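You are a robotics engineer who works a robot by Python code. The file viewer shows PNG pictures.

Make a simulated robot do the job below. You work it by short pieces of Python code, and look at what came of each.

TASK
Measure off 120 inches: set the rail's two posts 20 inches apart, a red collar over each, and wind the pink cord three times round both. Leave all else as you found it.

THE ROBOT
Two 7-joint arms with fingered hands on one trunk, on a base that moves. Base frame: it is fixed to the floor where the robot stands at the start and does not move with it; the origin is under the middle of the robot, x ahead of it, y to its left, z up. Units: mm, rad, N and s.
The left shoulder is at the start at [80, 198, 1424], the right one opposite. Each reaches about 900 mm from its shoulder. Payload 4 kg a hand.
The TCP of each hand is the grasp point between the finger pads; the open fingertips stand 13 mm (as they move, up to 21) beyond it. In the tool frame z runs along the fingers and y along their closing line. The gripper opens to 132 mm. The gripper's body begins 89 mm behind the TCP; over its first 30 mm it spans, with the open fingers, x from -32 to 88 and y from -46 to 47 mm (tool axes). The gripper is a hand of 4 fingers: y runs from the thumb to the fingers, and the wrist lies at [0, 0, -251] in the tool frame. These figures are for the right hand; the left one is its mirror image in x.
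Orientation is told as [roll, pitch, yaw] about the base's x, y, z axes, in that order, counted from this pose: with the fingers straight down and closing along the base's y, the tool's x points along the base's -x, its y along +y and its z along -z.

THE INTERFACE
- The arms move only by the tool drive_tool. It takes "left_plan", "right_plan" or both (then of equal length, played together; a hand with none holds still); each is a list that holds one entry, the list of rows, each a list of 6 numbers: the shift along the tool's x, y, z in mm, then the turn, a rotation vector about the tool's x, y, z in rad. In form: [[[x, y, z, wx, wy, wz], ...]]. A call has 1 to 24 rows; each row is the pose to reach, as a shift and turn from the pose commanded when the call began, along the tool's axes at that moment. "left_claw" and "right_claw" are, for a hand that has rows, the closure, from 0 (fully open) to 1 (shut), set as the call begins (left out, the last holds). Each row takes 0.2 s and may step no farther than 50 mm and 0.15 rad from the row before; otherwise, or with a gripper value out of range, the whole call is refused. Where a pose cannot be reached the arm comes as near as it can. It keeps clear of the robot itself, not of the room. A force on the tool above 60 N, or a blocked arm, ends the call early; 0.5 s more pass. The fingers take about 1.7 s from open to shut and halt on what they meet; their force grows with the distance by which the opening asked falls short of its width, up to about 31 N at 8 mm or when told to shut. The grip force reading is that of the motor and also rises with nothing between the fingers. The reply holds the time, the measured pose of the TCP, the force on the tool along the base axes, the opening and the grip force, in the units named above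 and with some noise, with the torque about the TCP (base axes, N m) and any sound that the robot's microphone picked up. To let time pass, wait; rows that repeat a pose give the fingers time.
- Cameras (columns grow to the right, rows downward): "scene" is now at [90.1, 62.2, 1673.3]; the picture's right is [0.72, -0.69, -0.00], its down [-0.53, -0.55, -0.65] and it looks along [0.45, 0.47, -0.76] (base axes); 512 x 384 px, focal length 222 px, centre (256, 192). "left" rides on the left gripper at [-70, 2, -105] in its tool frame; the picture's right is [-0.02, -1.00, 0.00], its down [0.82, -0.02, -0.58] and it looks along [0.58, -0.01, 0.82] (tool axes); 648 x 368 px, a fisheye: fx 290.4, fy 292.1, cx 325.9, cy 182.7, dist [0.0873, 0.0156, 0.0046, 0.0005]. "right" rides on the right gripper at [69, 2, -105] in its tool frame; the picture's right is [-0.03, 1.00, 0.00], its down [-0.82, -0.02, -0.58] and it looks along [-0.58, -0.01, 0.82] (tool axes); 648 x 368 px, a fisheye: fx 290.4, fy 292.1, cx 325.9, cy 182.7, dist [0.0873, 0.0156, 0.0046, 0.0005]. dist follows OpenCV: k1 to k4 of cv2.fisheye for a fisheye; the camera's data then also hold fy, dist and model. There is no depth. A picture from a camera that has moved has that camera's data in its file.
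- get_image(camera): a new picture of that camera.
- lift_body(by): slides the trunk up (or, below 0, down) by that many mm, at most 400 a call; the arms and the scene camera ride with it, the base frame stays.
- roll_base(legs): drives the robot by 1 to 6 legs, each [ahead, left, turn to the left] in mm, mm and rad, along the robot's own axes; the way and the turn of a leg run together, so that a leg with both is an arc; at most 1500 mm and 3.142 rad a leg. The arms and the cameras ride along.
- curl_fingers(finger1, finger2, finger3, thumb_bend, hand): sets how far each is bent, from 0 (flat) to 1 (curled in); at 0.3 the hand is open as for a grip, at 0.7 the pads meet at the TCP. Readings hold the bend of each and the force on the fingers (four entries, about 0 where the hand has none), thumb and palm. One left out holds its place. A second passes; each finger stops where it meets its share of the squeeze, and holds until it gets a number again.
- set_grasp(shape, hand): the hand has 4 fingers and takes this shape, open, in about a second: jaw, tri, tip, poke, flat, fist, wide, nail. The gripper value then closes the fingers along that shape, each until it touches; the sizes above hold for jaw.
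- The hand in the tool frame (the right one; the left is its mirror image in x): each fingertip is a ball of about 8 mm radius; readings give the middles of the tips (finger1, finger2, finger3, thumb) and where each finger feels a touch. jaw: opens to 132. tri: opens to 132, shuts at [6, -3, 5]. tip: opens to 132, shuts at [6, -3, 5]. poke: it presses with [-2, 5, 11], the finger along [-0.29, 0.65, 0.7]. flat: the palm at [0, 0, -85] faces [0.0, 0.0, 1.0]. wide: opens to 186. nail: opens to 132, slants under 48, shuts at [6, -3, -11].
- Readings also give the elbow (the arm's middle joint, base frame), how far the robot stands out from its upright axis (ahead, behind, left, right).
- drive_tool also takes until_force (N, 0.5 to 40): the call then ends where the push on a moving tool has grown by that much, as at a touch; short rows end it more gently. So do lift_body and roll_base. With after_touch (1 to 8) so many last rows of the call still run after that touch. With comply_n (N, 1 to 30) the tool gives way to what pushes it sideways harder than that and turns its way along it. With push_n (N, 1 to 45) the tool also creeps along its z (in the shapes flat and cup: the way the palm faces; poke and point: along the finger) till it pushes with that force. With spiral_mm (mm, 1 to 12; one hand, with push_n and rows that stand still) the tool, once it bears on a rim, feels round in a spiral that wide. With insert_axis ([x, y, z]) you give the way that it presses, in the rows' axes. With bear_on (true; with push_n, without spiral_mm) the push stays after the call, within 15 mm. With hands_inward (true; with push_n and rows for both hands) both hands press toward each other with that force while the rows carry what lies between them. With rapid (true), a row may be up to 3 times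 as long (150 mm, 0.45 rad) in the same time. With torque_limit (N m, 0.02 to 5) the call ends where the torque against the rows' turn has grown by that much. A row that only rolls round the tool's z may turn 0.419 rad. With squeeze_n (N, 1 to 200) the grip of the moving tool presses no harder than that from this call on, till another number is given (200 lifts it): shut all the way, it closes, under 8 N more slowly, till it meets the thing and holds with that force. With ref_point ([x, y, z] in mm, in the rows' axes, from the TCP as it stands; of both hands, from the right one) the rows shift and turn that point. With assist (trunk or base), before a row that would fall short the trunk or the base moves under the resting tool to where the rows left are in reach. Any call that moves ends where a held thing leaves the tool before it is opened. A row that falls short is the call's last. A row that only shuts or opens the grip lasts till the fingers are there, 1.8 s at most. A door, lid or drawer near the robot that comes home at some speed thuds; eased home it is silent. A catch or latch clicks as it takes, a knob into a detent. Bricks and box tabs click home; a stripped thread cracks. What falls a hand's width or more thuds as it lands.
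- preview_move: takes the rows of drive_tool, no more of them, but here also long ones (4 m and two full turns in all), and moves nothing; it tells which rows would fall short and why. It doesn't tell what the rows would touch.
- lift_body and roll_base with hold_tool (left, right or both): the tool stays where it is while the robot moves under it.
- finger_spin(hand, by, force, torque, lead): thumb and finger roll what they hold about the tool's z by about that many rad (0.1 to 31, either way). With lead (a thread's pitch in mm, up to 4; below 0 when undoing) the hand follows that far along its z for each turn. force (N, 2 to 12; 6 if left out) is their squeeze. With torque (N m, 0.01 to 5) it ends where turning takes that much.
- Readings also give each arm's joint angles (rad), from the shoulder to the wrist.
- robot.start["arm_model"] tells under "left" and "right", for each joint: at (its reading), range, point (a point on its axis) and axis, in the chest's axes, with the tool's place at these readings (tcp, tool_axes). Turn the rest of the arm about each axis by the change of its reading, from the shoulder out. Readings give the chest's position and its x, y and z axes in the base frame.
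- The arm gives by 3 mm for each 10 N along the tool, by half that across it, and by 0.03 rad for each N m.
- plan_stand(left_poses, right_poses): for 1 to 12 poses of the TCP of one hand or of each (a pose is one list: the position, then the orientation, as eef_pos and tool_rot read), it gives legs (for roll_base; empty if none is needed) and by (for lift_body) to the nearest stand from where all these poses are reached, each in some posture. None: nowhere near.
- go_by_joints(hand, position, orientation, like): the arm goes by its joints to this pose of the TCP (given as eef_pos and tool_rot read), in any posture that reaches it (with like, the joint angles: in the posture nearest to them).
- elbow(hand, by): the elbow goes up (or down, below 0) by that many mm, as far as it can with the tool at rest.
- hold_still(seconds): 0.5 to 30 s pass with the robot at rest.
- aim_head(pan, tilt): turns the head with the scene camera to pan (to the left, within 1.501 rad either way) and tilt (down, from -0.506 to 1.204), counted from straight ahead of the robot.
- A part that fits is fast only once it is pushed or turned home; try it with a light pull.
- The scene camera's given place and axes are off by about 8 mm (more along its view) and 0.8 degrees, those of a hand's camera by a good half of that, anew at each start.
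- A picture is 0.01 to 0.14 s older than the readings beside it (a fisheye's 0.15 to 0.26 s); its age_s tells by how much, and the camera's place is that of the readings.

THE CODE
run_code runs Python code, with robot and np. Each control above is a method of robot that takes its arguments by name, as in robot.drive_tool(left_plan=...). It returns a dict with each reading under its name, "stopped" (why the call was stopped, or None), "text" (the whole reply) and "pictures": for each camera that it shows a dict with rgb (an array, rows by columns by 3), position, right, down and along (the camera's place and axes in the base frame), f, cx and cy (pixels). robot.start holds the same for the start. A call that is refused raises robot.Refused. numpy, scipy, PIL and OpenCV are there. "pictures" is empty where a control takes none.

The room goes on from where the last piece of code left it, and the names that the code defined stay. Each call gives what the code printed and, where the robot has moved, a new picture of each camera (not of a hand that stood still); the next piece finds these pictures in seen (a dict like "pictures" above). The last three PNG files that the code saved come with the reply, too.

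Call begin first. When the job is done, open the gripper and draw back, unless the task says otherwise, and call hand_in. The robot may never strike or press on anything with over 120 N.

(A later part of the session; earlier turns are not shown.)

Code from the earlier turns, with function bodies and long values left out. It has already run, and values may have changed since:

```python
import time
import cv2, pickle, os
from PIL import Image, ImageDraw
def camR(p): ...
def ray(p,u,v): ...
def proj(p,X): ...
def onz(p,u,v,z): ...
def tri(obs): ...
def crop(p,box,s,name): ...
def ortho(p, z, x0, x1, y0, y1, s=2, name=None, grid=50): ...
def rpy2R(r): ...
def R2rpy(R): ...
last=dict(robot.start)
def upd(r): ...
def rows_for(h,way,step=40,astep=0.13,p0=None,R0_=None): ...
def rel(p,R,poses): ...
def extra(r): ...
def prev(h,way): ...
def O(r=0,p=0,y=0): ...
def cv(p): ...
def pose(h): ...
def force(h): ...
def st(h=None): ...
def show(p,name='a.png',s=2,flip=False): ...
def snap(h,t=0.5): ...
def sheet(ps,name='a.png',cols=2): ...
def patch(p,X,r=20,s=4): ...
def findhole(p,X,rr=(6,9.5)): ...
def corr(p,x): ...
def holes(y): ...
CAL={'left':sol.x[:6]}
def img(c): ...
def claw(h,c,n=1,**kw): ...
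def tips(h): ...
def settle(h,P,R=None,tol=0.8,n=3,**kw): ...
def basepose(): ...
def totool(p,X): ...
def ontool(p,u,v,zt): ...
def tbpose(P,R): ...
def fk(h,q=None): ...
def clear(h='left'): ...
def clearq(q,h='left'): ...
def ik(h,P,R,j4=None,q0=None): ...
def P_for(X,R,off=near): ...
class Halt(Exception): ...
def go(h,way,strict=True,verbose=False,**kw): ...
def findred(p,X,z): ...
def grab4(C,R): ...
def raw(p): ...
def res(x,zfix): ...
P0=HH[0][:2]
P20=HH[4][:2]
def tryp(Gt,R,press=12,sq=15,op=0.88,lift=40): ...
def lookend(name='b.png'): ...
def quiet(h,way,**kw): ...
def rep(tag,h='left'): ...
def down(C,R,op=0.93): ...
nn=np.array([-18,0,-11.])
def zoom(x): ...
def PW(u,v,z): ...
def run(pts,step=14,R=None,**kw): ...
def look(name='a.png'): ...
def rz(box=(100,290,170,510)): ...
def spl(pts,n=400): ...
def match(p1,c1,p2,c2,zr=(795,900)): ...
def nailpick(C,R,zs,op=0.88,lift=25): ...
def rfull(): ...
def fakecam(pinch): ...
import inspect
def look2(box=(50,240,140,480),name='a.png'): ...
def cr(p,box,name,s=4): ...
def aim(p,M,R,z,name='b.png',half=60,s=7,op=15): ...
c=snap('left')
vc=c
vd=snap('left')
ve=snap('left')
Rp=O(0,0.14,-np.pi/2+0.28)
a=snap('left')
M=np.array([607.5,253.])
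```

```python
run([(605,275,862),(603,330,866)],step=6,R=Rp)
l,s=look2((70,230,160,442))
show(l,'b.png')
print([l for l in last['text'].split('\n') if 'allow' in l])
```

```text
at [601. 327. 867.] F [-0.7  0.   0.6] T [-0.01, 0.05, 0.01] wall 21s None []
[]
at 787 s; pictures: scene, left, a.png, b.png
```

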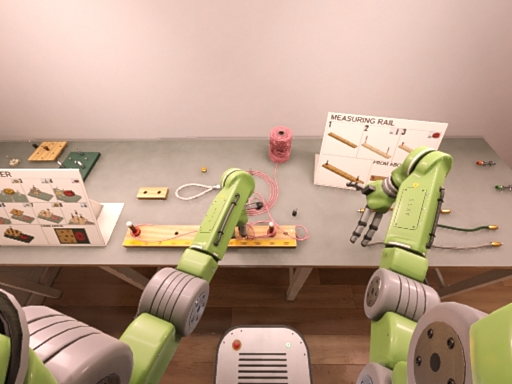

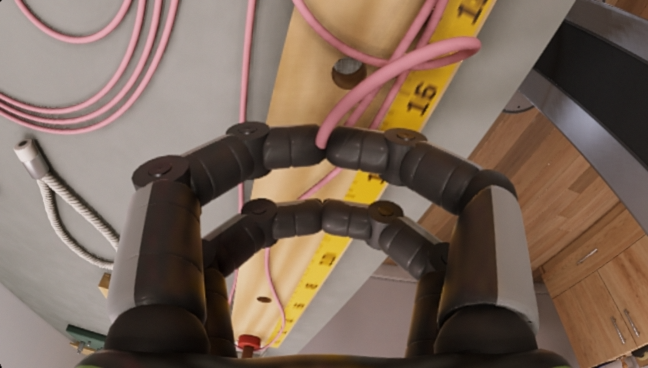

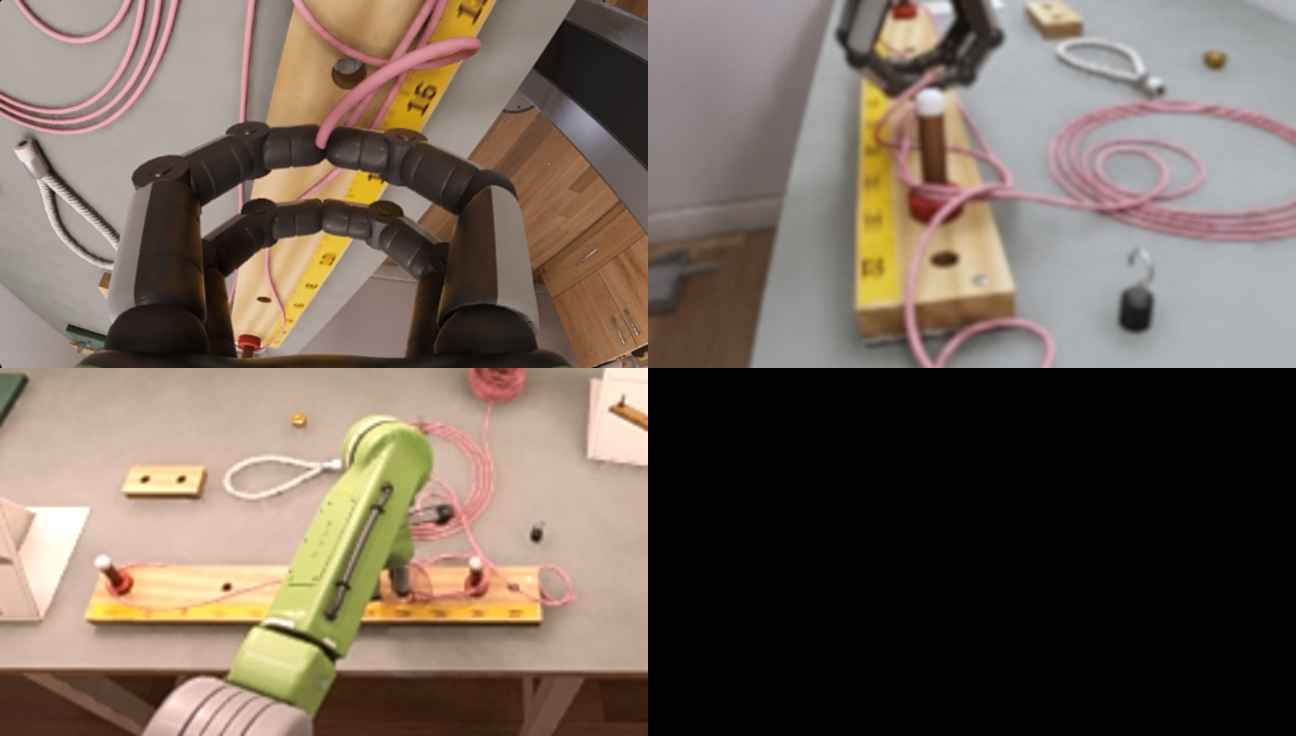

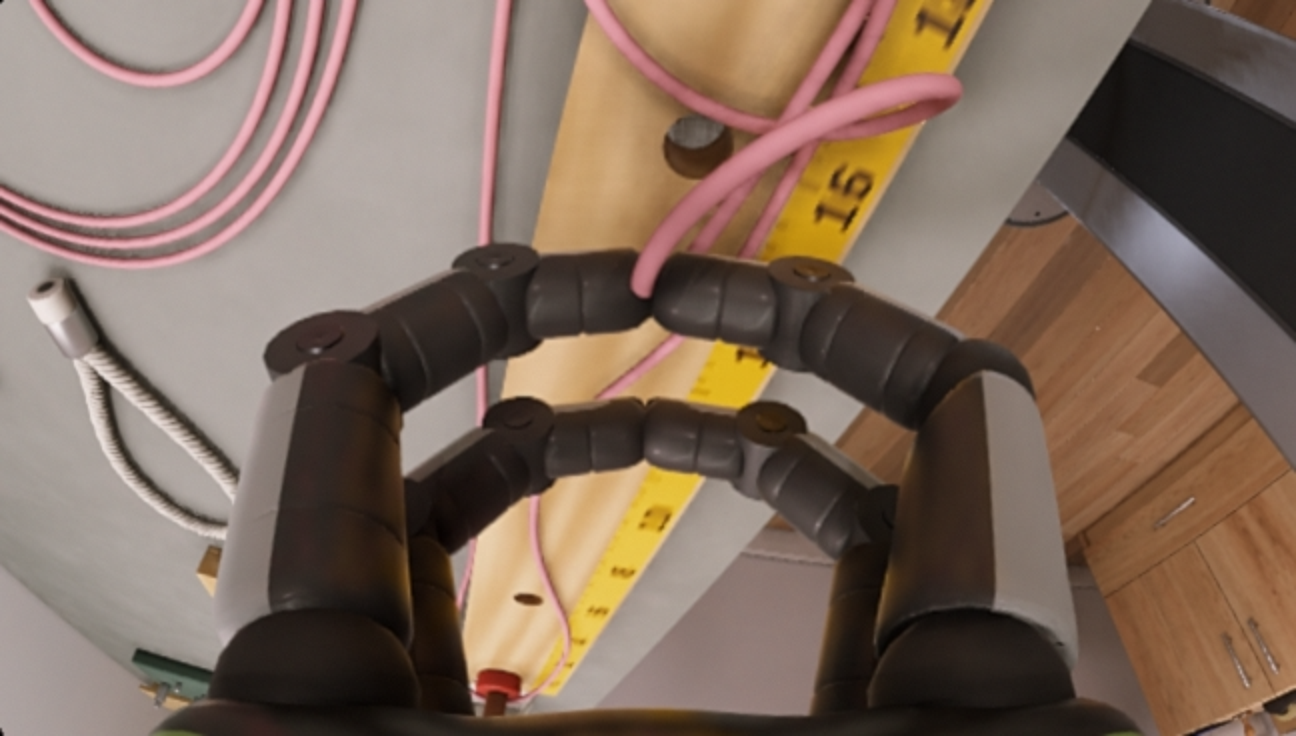

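```python
run([(603,400,862)],step=8,R=Rp)
a=snap('left'); z1=rz((70,230,160,442))
run([(603,460,860)],step=8,R=Rp)
b=snap('left'); z2=rz((70,230,160,442))
sheet([a,z1,b,z2])
```

```text
at [602. 401. 862.] F [ 0.5 -0.3 -0.4] T [0.01, 0.01, -0.01] wall 12s None []
at [602. 462. 857.] F [-0.3 -0.2 -0.6] T [-0.01, -0.04, 0.01] wall 10s None []
at 793 s; pictures: scene, left, a.png
```

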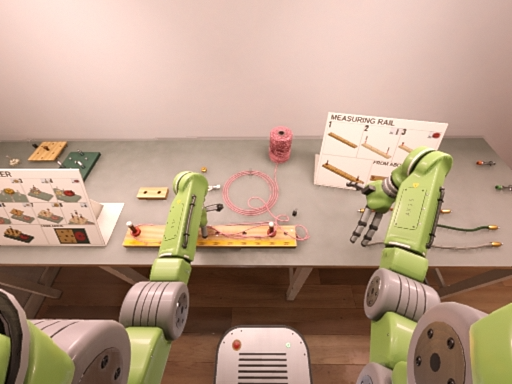

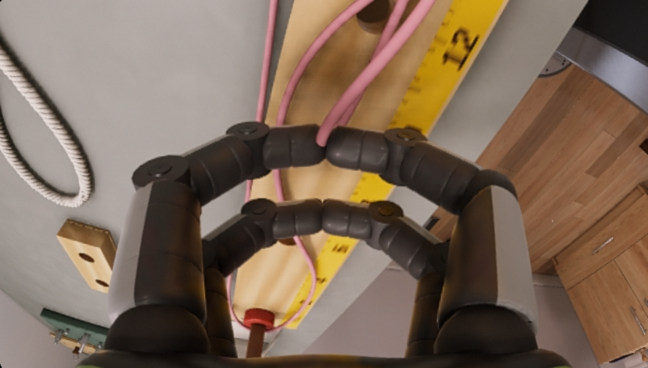

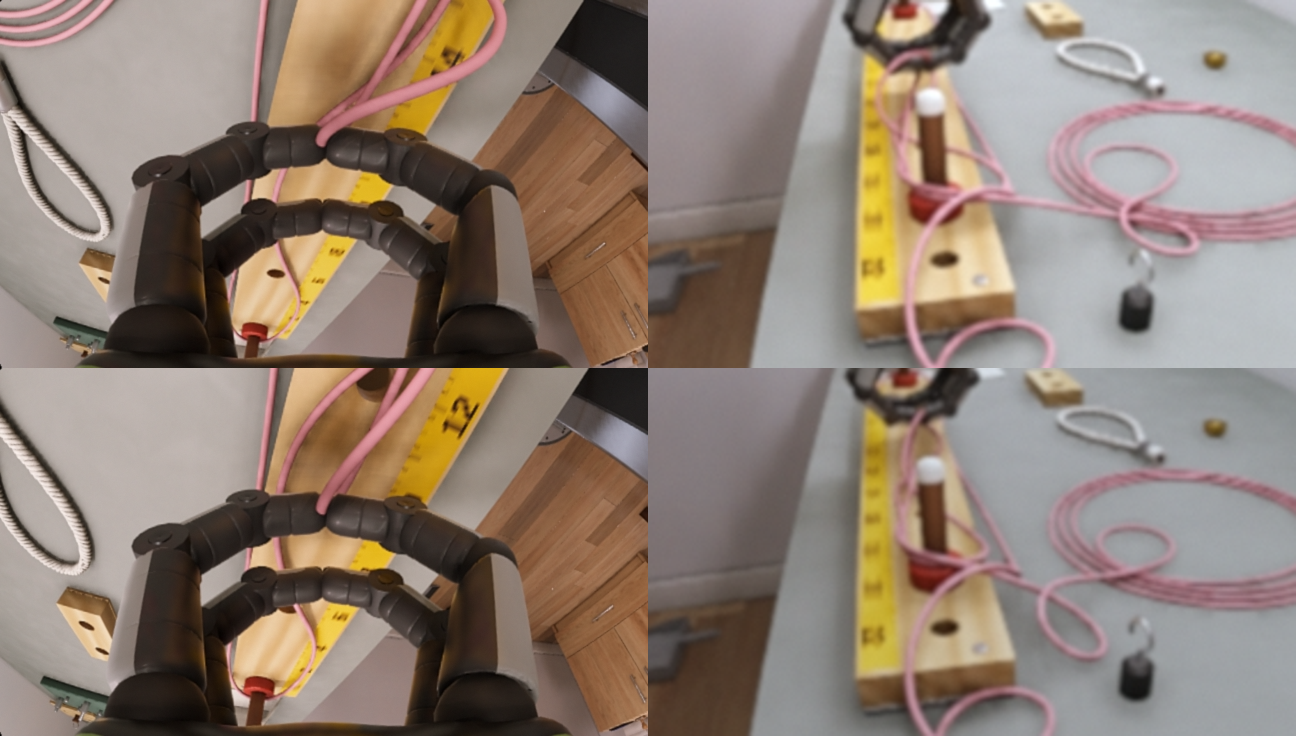

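```python
run([(603,515,858)],step=8,R=Rp)
l,s=look2((70,230,160,442))
Image.fromarray(rz((90,210,190,402))).resize((1296,736),Image.BICUBIC).save('b.png')
```

```text
at [601. 512. 858.] F [-0.3  0.9  0.7] T [-0.02, 0.02, 0.0] wall 9s None []
at 796 s; pictures: scene, left, a.png, b.png
```

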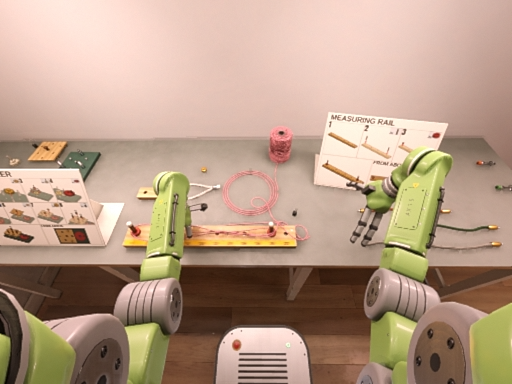

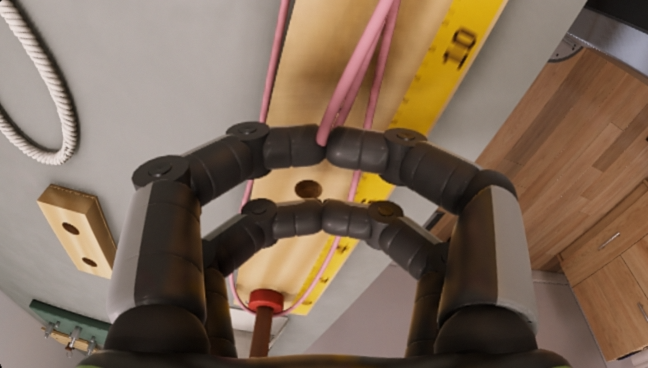

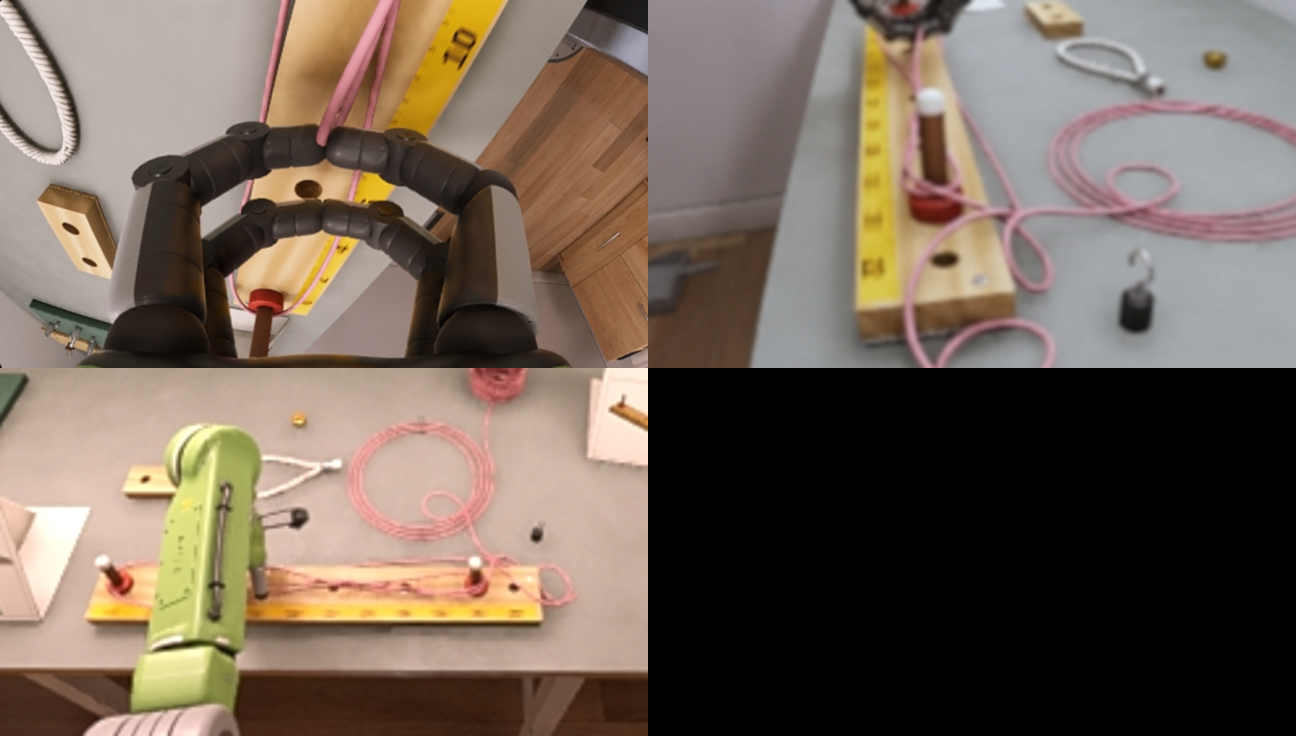

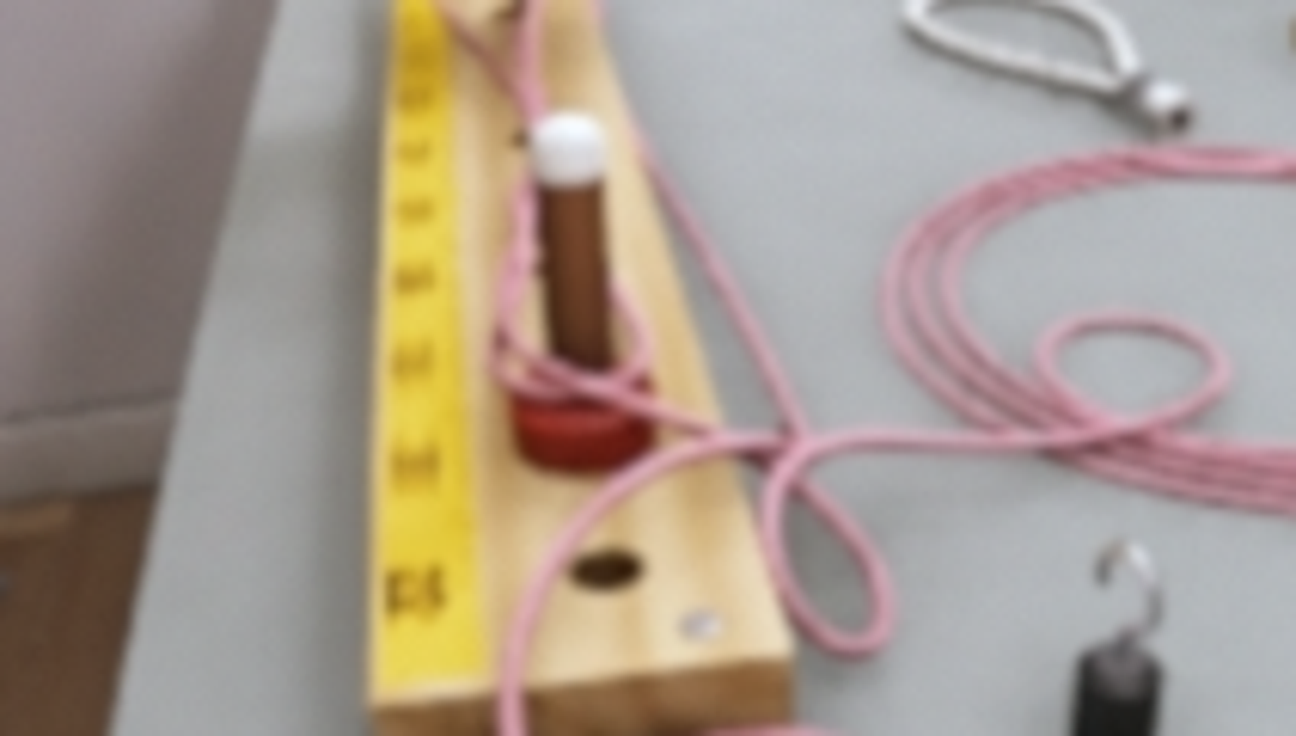

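```python
run([(606,535,856)],step=6,R=Rp)
a=snap('left')
run([(608,480,850),(610,450,846)],step=6,R=Rp)
b=snap('left')
claw('left',0.85,n=4)
c=snap('left',1.0)
p,R=pose('left')
go('left',(p+[0,0,45],None),step=8)
d=snap('left')
sheet([a,b,c,d])
```

```text
at [606. 536. 856.] F [-1.2  0.  -0.4] T [-0.03, 0.0, 0.05] wall 7s None []
at [607. 450. 844.] F [-0.4  0.2 -0.9] T [-0.04, -0.03, 0.01] wall 15s None []
at 806 s; pictures: scene, left, a.png
```

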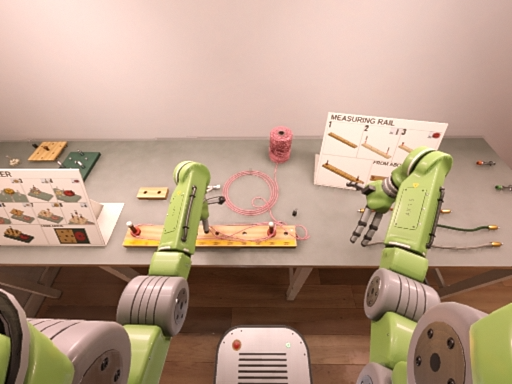

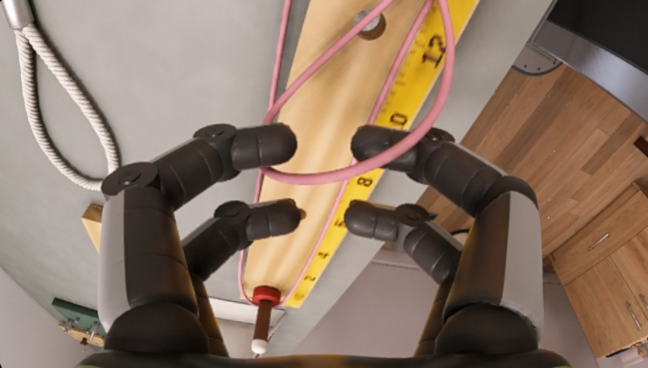

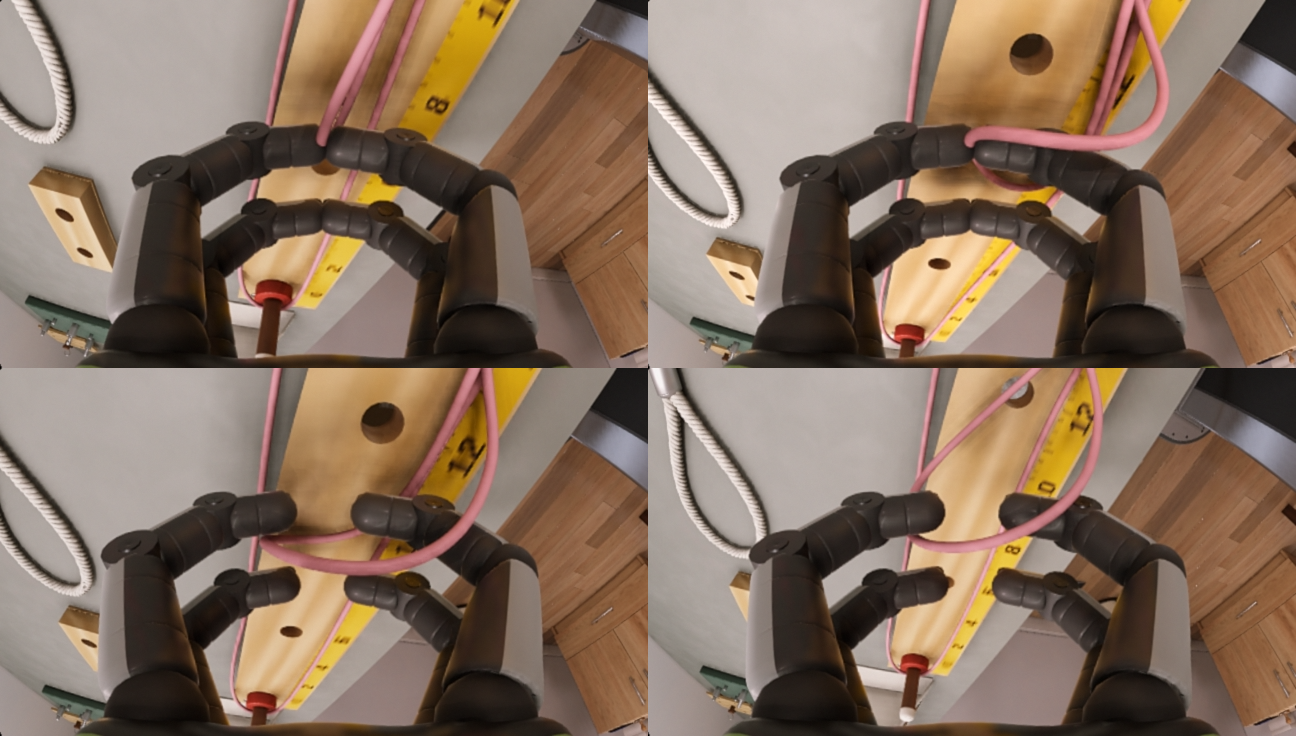

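```python
claw('left',1.0,n=5,squeeze_n=5)
a=snap('left'); rep('ring')
upd(robot.set_grasp(shape='nail',hand='right'))
nr=np.array([18,0,-11.])
Rr=O(0,-0.13,np.pi/2)
go('right',(P_for((590,125,940),Rr,nr),Rr),step=20,claw=0.5)
b=snap('right')
sheet([a,b]); ortho(b,828,520,720,40,260,s=5,name='b.png',grid=20)
print(last['right_fingertips'])
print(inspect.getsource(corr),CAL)
```

```text
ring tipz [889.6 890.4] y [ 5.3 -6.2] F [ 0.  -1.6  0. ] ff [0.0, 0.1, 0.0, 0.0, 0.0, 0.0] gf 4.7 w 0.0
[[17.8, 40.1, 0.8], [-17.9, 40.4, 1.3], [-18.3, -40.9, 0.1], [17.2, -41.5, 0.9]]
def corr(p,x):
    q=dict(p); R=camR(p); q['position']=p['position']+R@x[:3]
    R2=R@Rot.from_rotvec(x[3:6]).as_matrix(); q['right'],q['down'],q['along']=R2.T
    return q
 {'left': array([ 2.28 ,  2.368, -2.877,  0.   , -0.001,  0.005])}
at 812 s; pictures: scene, right, left, a.png, b.png
```

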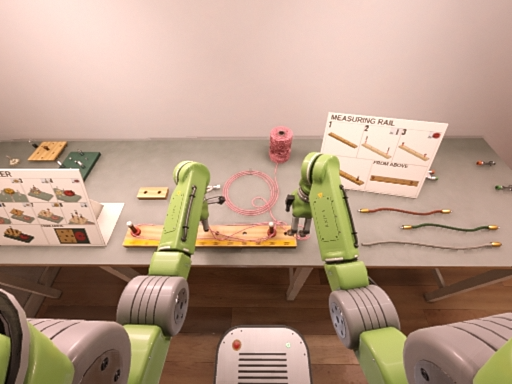

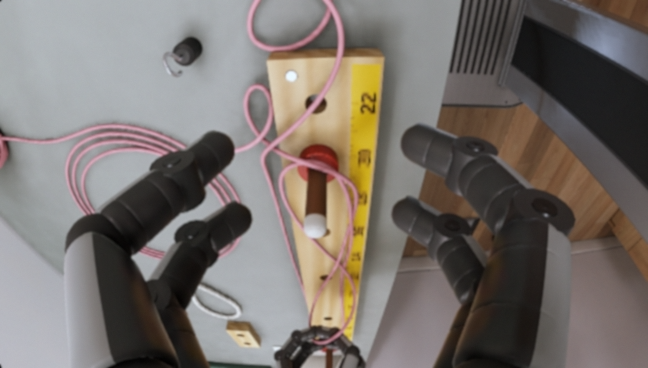

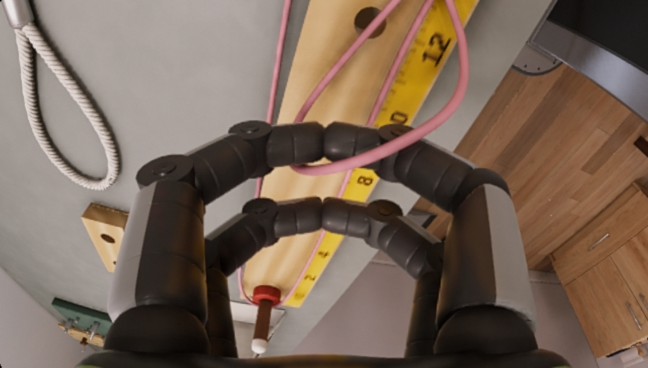

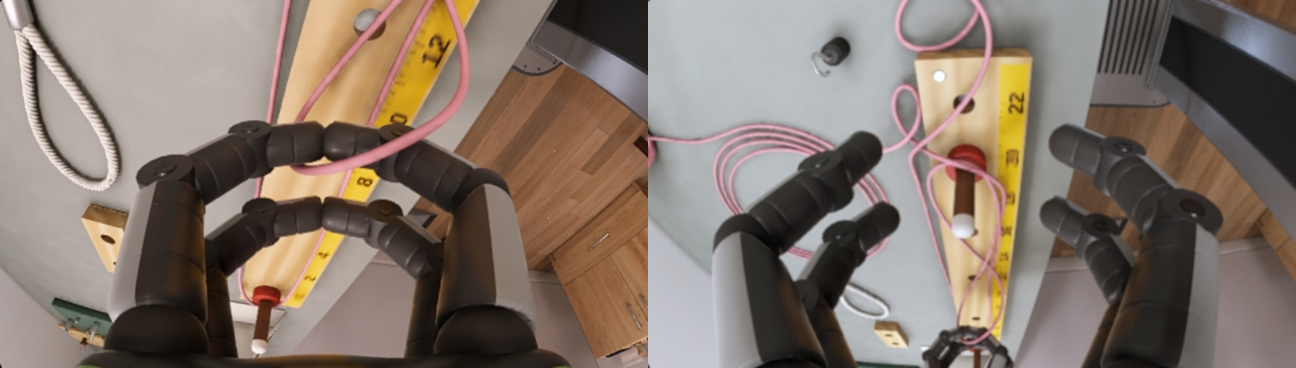

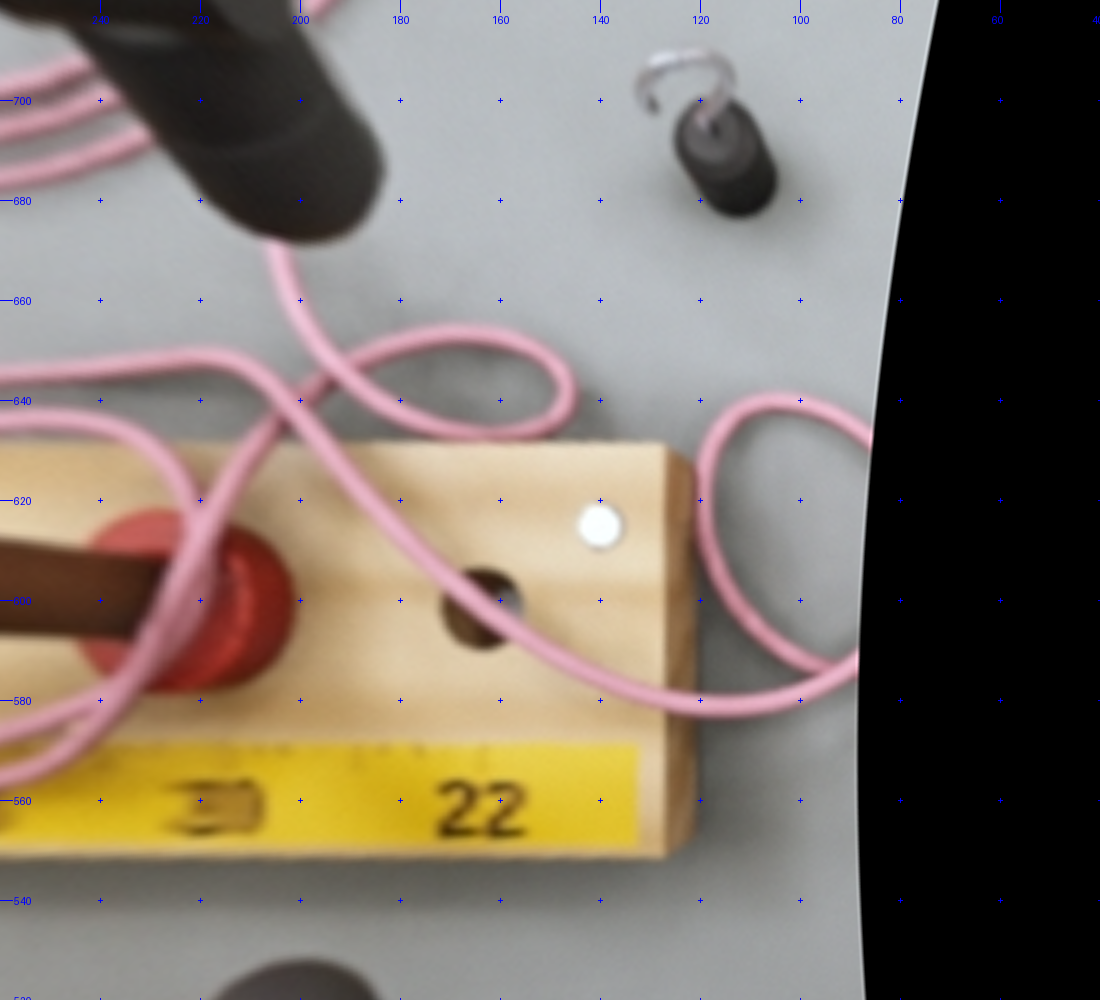

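```python
CAL['right']=np.array([4.2,0,0,0,0,0.])
Rr=O(0,-0.13,np.pi/2-0.3)
M=np.array([582,142.])
go('right',(P_for((M[0],M[1],905),Rr,nr),Rr),step=10,claw=0.88,squeeze_n=25)
go('right',(P_for((M[0],M[1],858),Rr,nr),Rr),step=6,until_force=4)
print(tips('right').round(1), last['right_fingertips'])
a=snap('right'); aim(a,M,Rr,829)
I=Image.fromarray(a['rgb']).resize((1296,736),Image.BICUBIC); d=ImageDraw.Draw(I)
for t in tips('right'):
    x,y=proj(a,t)*2; d.ellipse([x-5,y-5,x+5,y+5],outline=(0,255,0),width=2)
I.save('a.png')
```

```text
[[565.8 146.6 858.8]
 [577.1 181.1 863.1]
 [607.7 171.1 863.4]
 [597.3 137.2 859.1]] [[18.3, 17.0, -10.8], [-18.2, 16.4, -10.3], [-17.8, -15.8, -10.7], [17.9, -15.9, -11.0]]
at 816 s; pictures: scene, right, b.png, a.png
```

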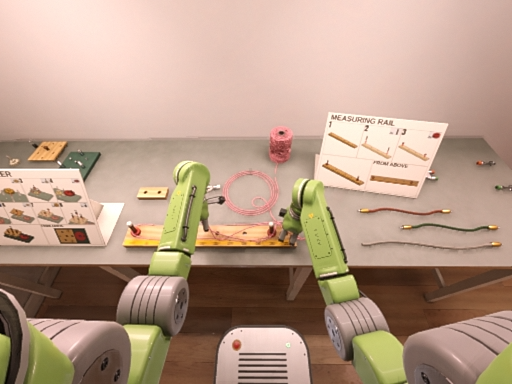

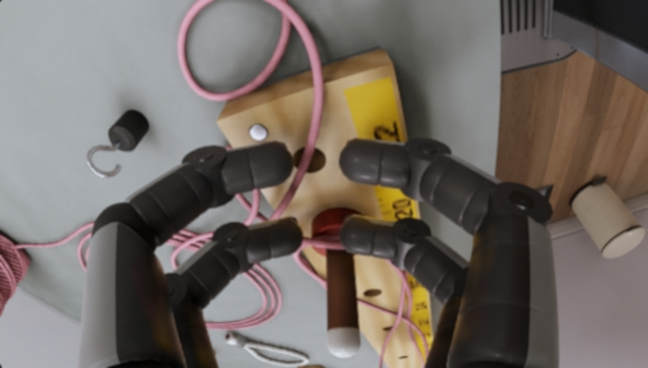

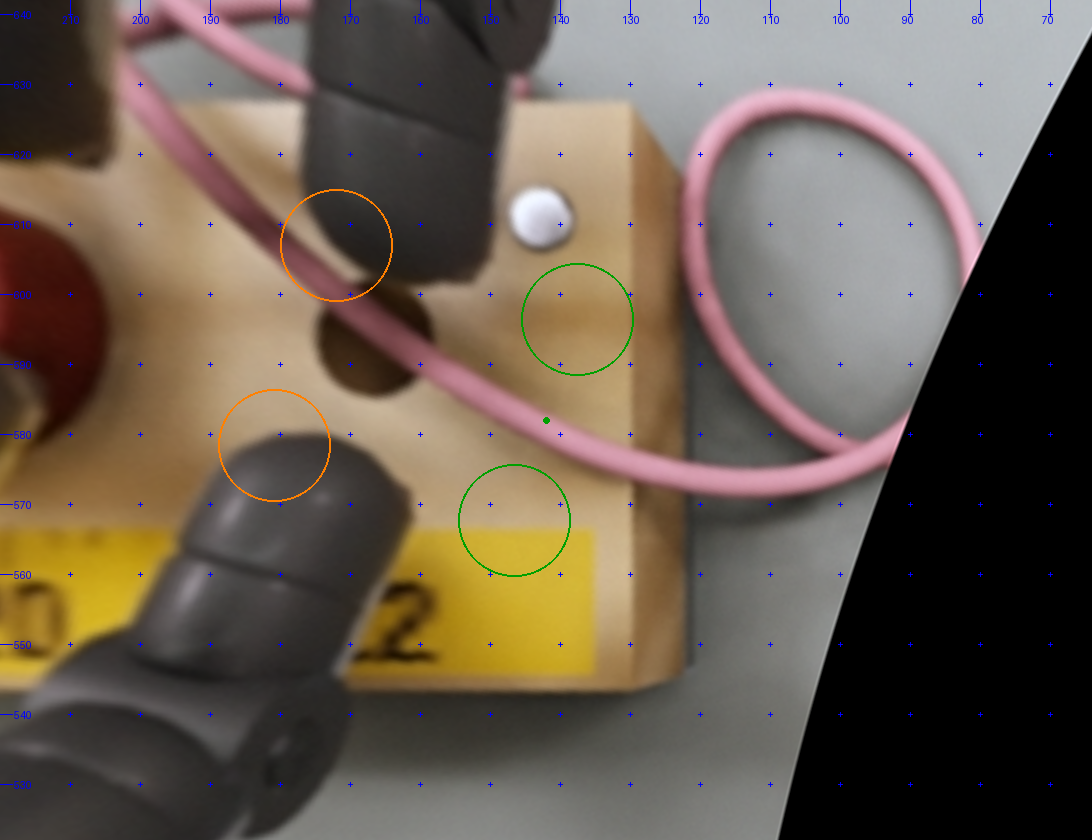

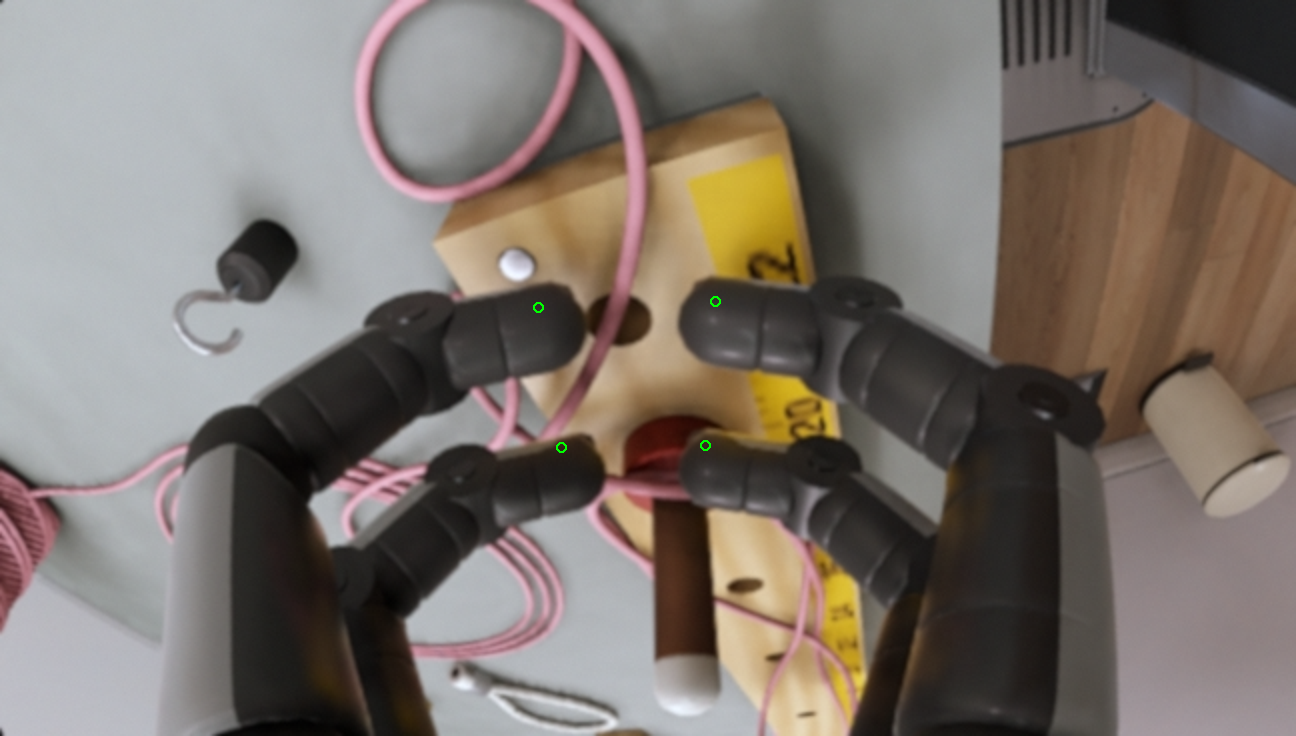

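```python
NO={'left':nn,'right':nr}
def nailpick2(h,C,R,zs,op=0.88,lift=8):
    o=NO[h]
    quiet(h,(P_for((C[0],C[1],zs+1),R,o),R),step=1.5,until_force=3); rep('down',h)
    claw(h,op,n=4,push_n=3); rep('press',h)
    b1=snap(h)
    claw(h,1.0,n=4,push_n=3,squeeze_n=5); rep('shut',h)
    claw(h,1.0,n=2)
    b2=snap(h)
    p,_=pose(h); quiet(h,(p+[0,0,10],None),step=3); claw(h,1.0,n=3,squeeze_n=25); rep('up',h); b3=snap(h)
    quiet(h,(pose(h)[0]+[0,0,lift],None),step=5); rep('up',h); b4=snap(h)
    sheet([b1,b2,b3,b4])
def runh(h,pts,R,step=10,**kw):
    t=time.time()
    r=quiet(h,[(P_for(x,R,NO[h]),R) for x in pts],step=step,astep=0.08,**kw)
    print(h,'at',tips(h)[[0,3]].mean(0).round(),'F',force(h).round(1),'wall %.0fs'%(time.time()-t),r['stopped'],[l for l in extra(r) if 'reach' in l])
    if (r['stopped'] and 'until_force' not in kw) or 'out of reach' in r['text']: raise Halt(r['stopped'])
    return r
M=np.array([582.5,142.5])
go('right',(P_for((M[0],M[1],846),Rr,nr),Rr),step=4,until_force=3); rep('hover','right')
nailpick2('right',M,Rr,832)
```

```text
hover tipz [844.5 844.8] y [ 17.  -15.9] F [-0.3 -0.5 -0.2] ff [0.0, 0.0, 0.1, 0.0, 0.0, 0.0] gf 0.0 w 14.6
down tipz [834.  834.3] y [ 17.  -15.9] F [ 0.2 -0.5  0.9] ff [0.4, 0.0, 0.0, 0.1, 0.8, 0.1] gf 0.1 w 15.4
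press tipz [833.8 834.5] y [ 17.  -14.9] F [ 0.4 -0.4  3.7] ff [1.7, 0.1, 0.1, 0.1, 2.1, 0.0] gf 0.1 w 14.9
shut tipz [834.  833.9] y [ 6.8 -7.4] F [ 0.1 -0.1  3.7] ff [1.7, 0.1, 0.1, 0.0, 2.0, 0.0] gf 4.7 w 0.0
up tipz [842.5 842.8] y [ 6.6 -8.3] F [0.1 0.6 0.1] ff [0.0, 0.0, 0.0, 0.0, 0.0, 0.1] gf 11.0 w 0.0
up tipz [850.1 850.4] y [ 6.6 -8.3] F [ 0.  -0.5  1.3] ff [0.1, 0.0, 0.0, 0.0, 0.1, 0.0] gf 11.1 w 0.0
at 827 s; pictures: scene, right, a.png
```

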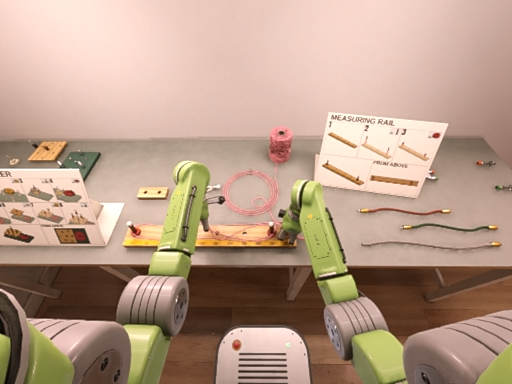

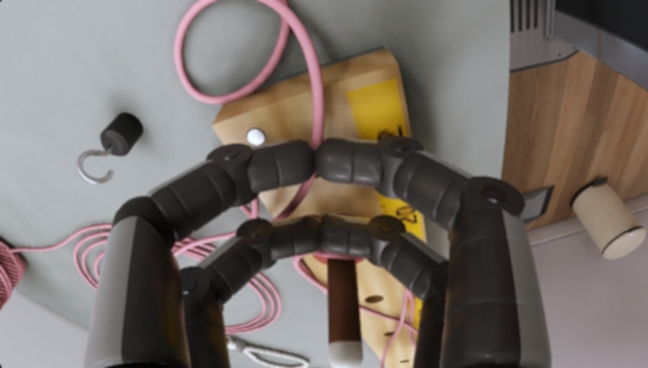

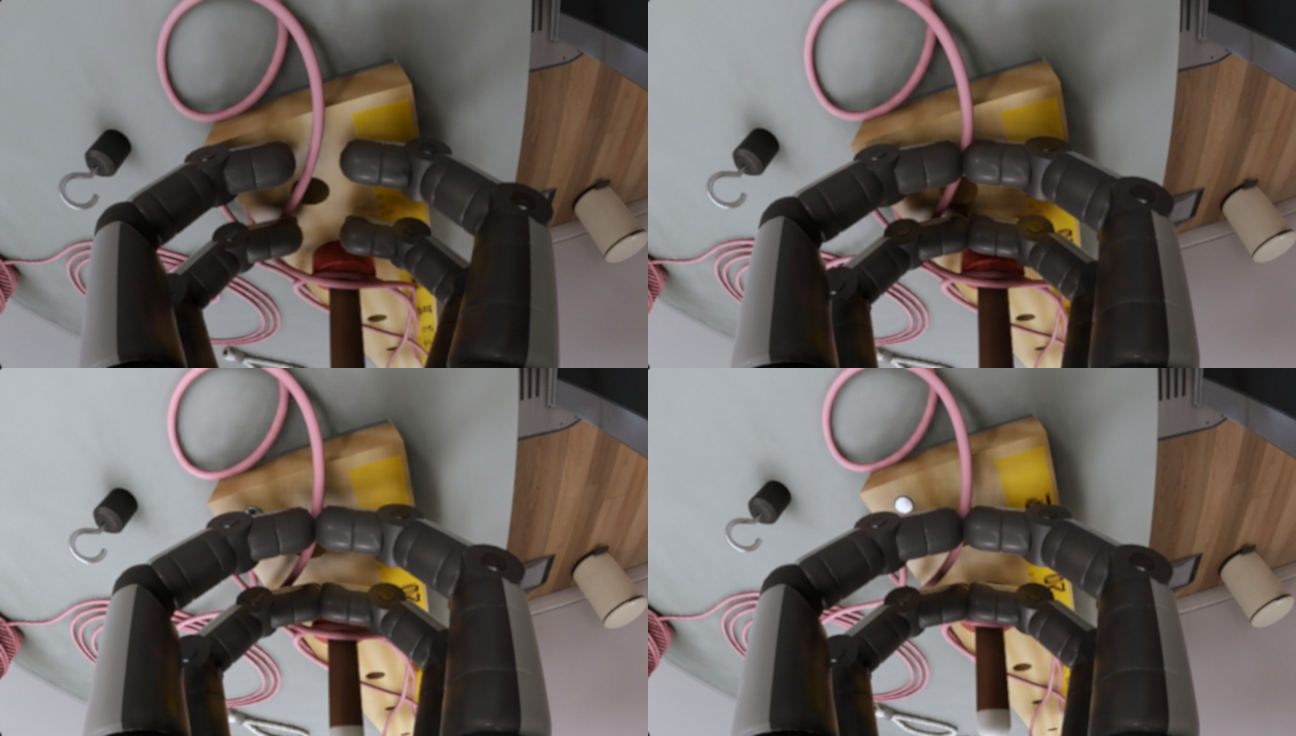

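```python
Rr=O(0,-0.13,np.pi/2)
runh('right',[(600,115,862),(620,70,862)],Rr,step=6)
runh('left',[(603,480,868)],Rp,step=6)
def mf():
    r=upd(robot.hold_still(seconds=1.0)); return force('left').round(2),force('right').round(2),r.get('left_mean force'),r.get('right_mean force')
print(mf())
runh('left',[(603,540,866)],Rp,step=5,until_force=3)
print(mf())
sheet([img('left'),img('right')])
```

```text
right at [620.  70. 861.] F [-0.3  0.5  0.3] wall 21s None []
left at [603. 480. 867.] F [ 0.7 -0.6  0.9] wall 14s None []
(array([-0.21, -0.06, -0.6 ]), array([-0.59, -1.01, -1.  ]), [0.22, -0.03, -0.07], [-0.27, 0.13, 0.0])
left at [605. 538. 865.] F [ 0.1 -0.9  0.4] wall 22s None []
(array([ 0.32, -0.47,  0.  ]), array([-0.6, -0.5,  0.5]), [-0.11, -0.19, 0.11], [0.05, 0.28, -0.01])
at 838 s; pictures: scene, right, left, a.png
```

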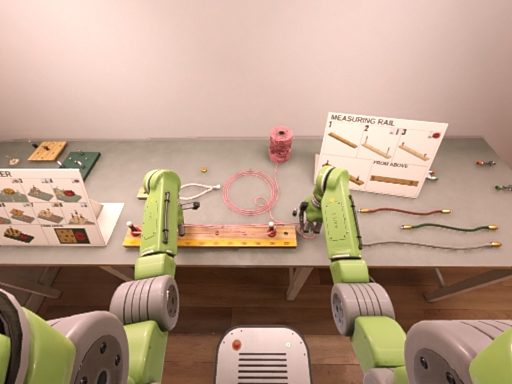

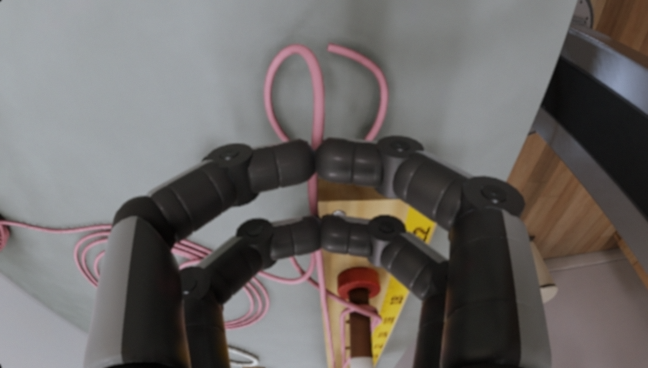

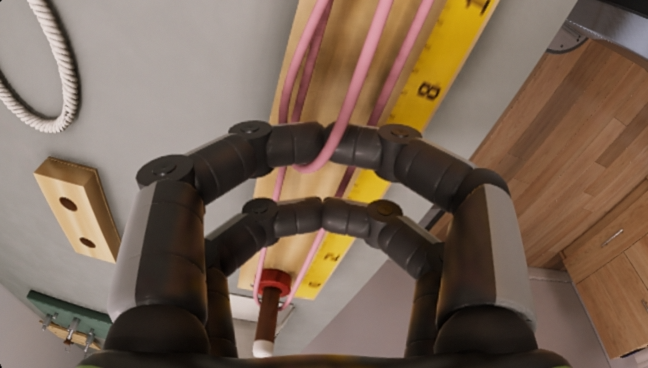

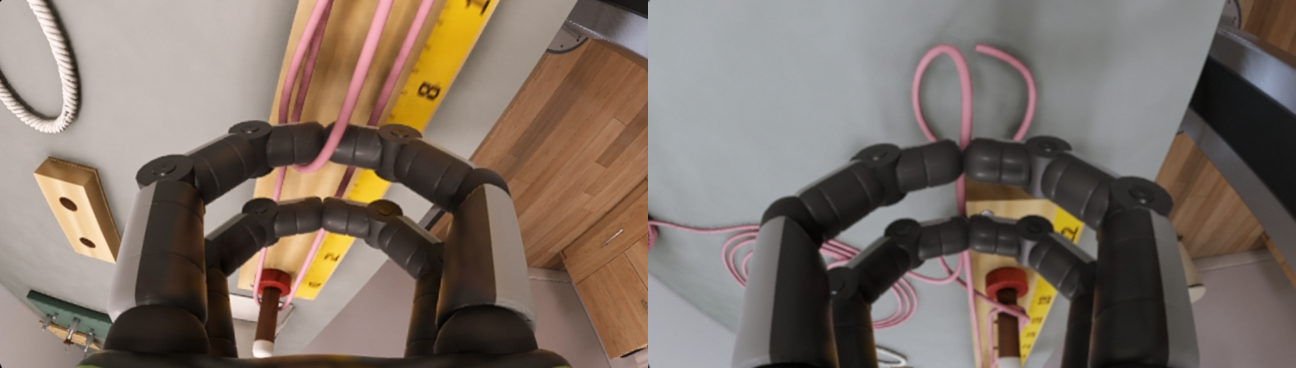

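```python
def postview(p,P,name=None,side=-1,half=60,s=4):
    # rectified view onto the vertical plane through the near face of the post
    d=np.array([P[0],P[1]])-p['position'][:2]; d/=np.linalg.norm(d); t=np.array([d[1],-d[0]])
    zs=np.arange(915,815,-1/s); xs=np.arange(-half,half,1/s)
    X,Z=np.meshgrid(xs,zs); c=np.array(P[:2])-9*d
    Q=np.stack([c[0]+X*t[0],c[1]+X*t[1],Z],-1); uv=proj(p,Q).astype(np.float32)
    im=cv2.remap(p['rgb'],uv[...,0],uv[...,1],cv2.INTER_CUBIC)
    I=Image.fromarray(im); dr=ImageDraw.Draw(I)
    for z in range(820,915,10):
        r=(915-z)*s; dr.line([(0,r),(14,r)],fill=(0,0,255)); dr.text((16,r-5),str(z),fill=(0,0,255))
    if name: I.save(name)
    return np.array(I)
l=img('left'); r=img('right')
sheet([postview(l,P0),postview(r,P20)])
```

```text
at 838 s; pictures: a.png
```

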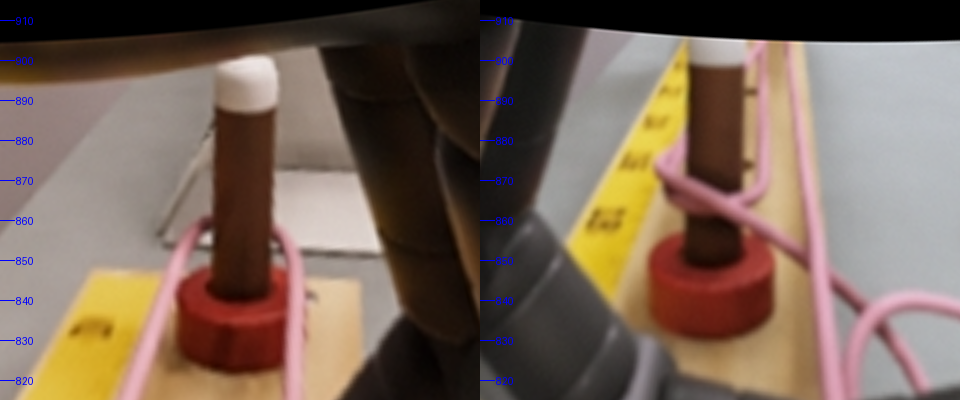

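```python
def chk():
    l=img('left'); r=img('right')
    pv=np.hstack([postview(l,P0,half=40,s=4)[:368,:324],postview(r,P20,half=40,s=4)[:368,:324]])
    pv=np.pad(pv,((0,0),(0,648-pv.shape[1]),(0,0)))
    s=img('scene'); ss=np.array(Image.fromarray(s['rgb'][150:290,90:337]).resize((648,368),Image.BICUBIC))
    sheet([l,r,pv,ss]); return l,r
runh('left',[(603,590,856)],Rp,step=5,until_force=3)
print(mf()); l,r=chk()
```

```text
left at [602. 588. 854.] F [ 0.8  0.4 -0.4] wall 18s None []
(array([-0.97, -0.84,  0.6 ]), array([-0.4 , -0.54,  0.7 ]), [-0.33, -0.13, 0.21], [-0.16, -0.15, -0.1])
at 841 s; pictures: scene, left, a.png
```

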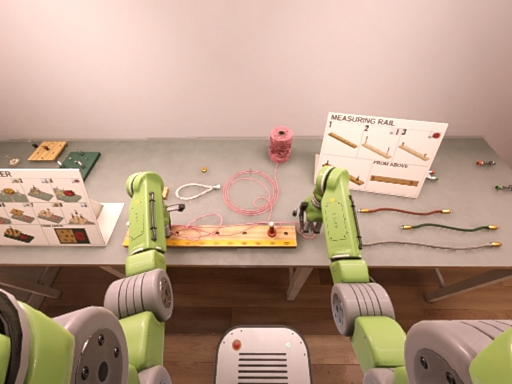

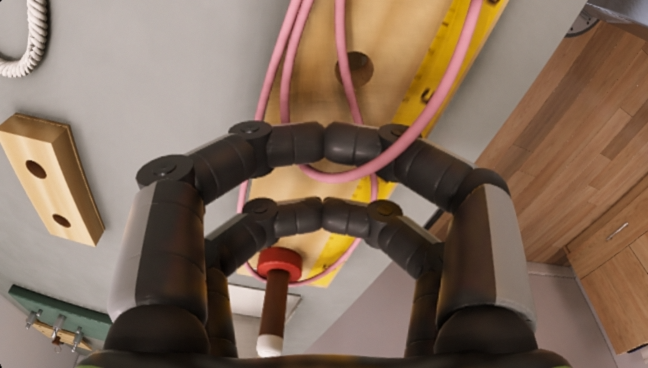

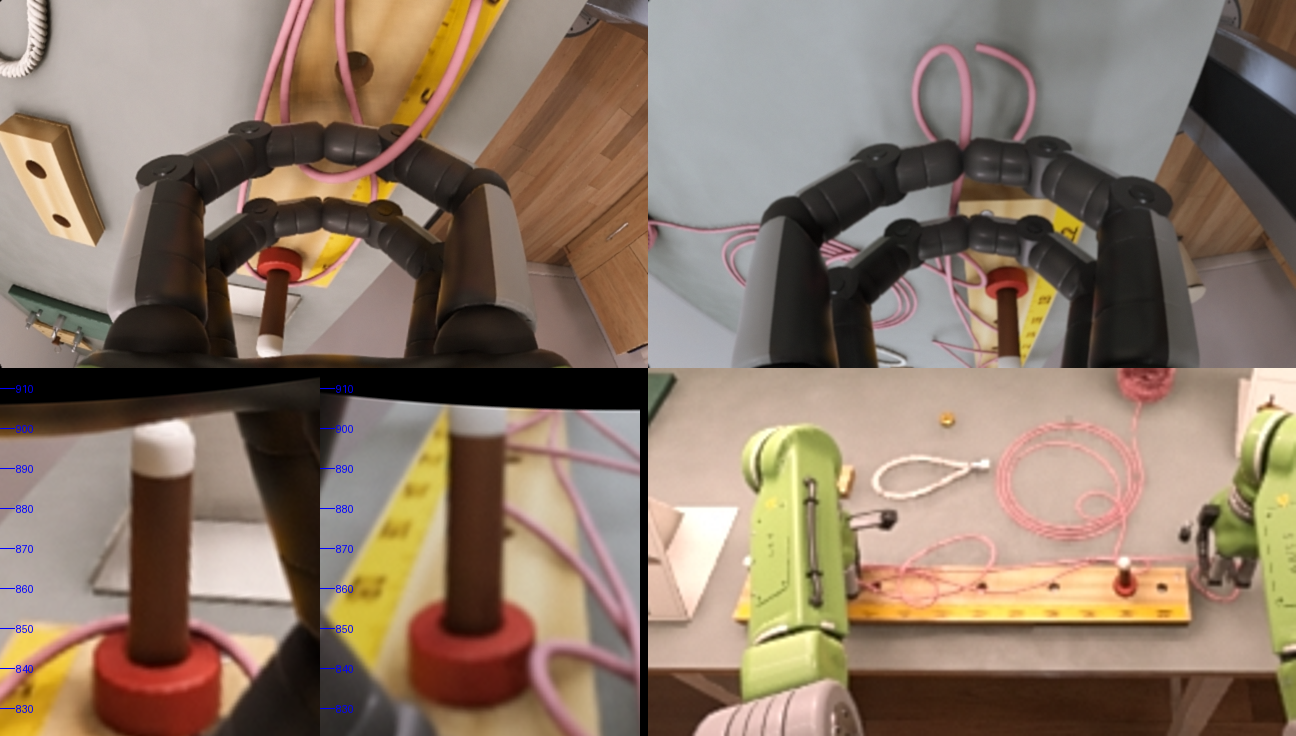

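```python
s=img('scene')
ortho(s,815,490,950,0,800,s=1.6,name='a.png',grid=50)
l=img('left'); show(l,'b.png')
r=img('right'); show(r,'c.png',flip=True)
```

```text
at 841 s; pictures: a.png, b.png, c.png
```

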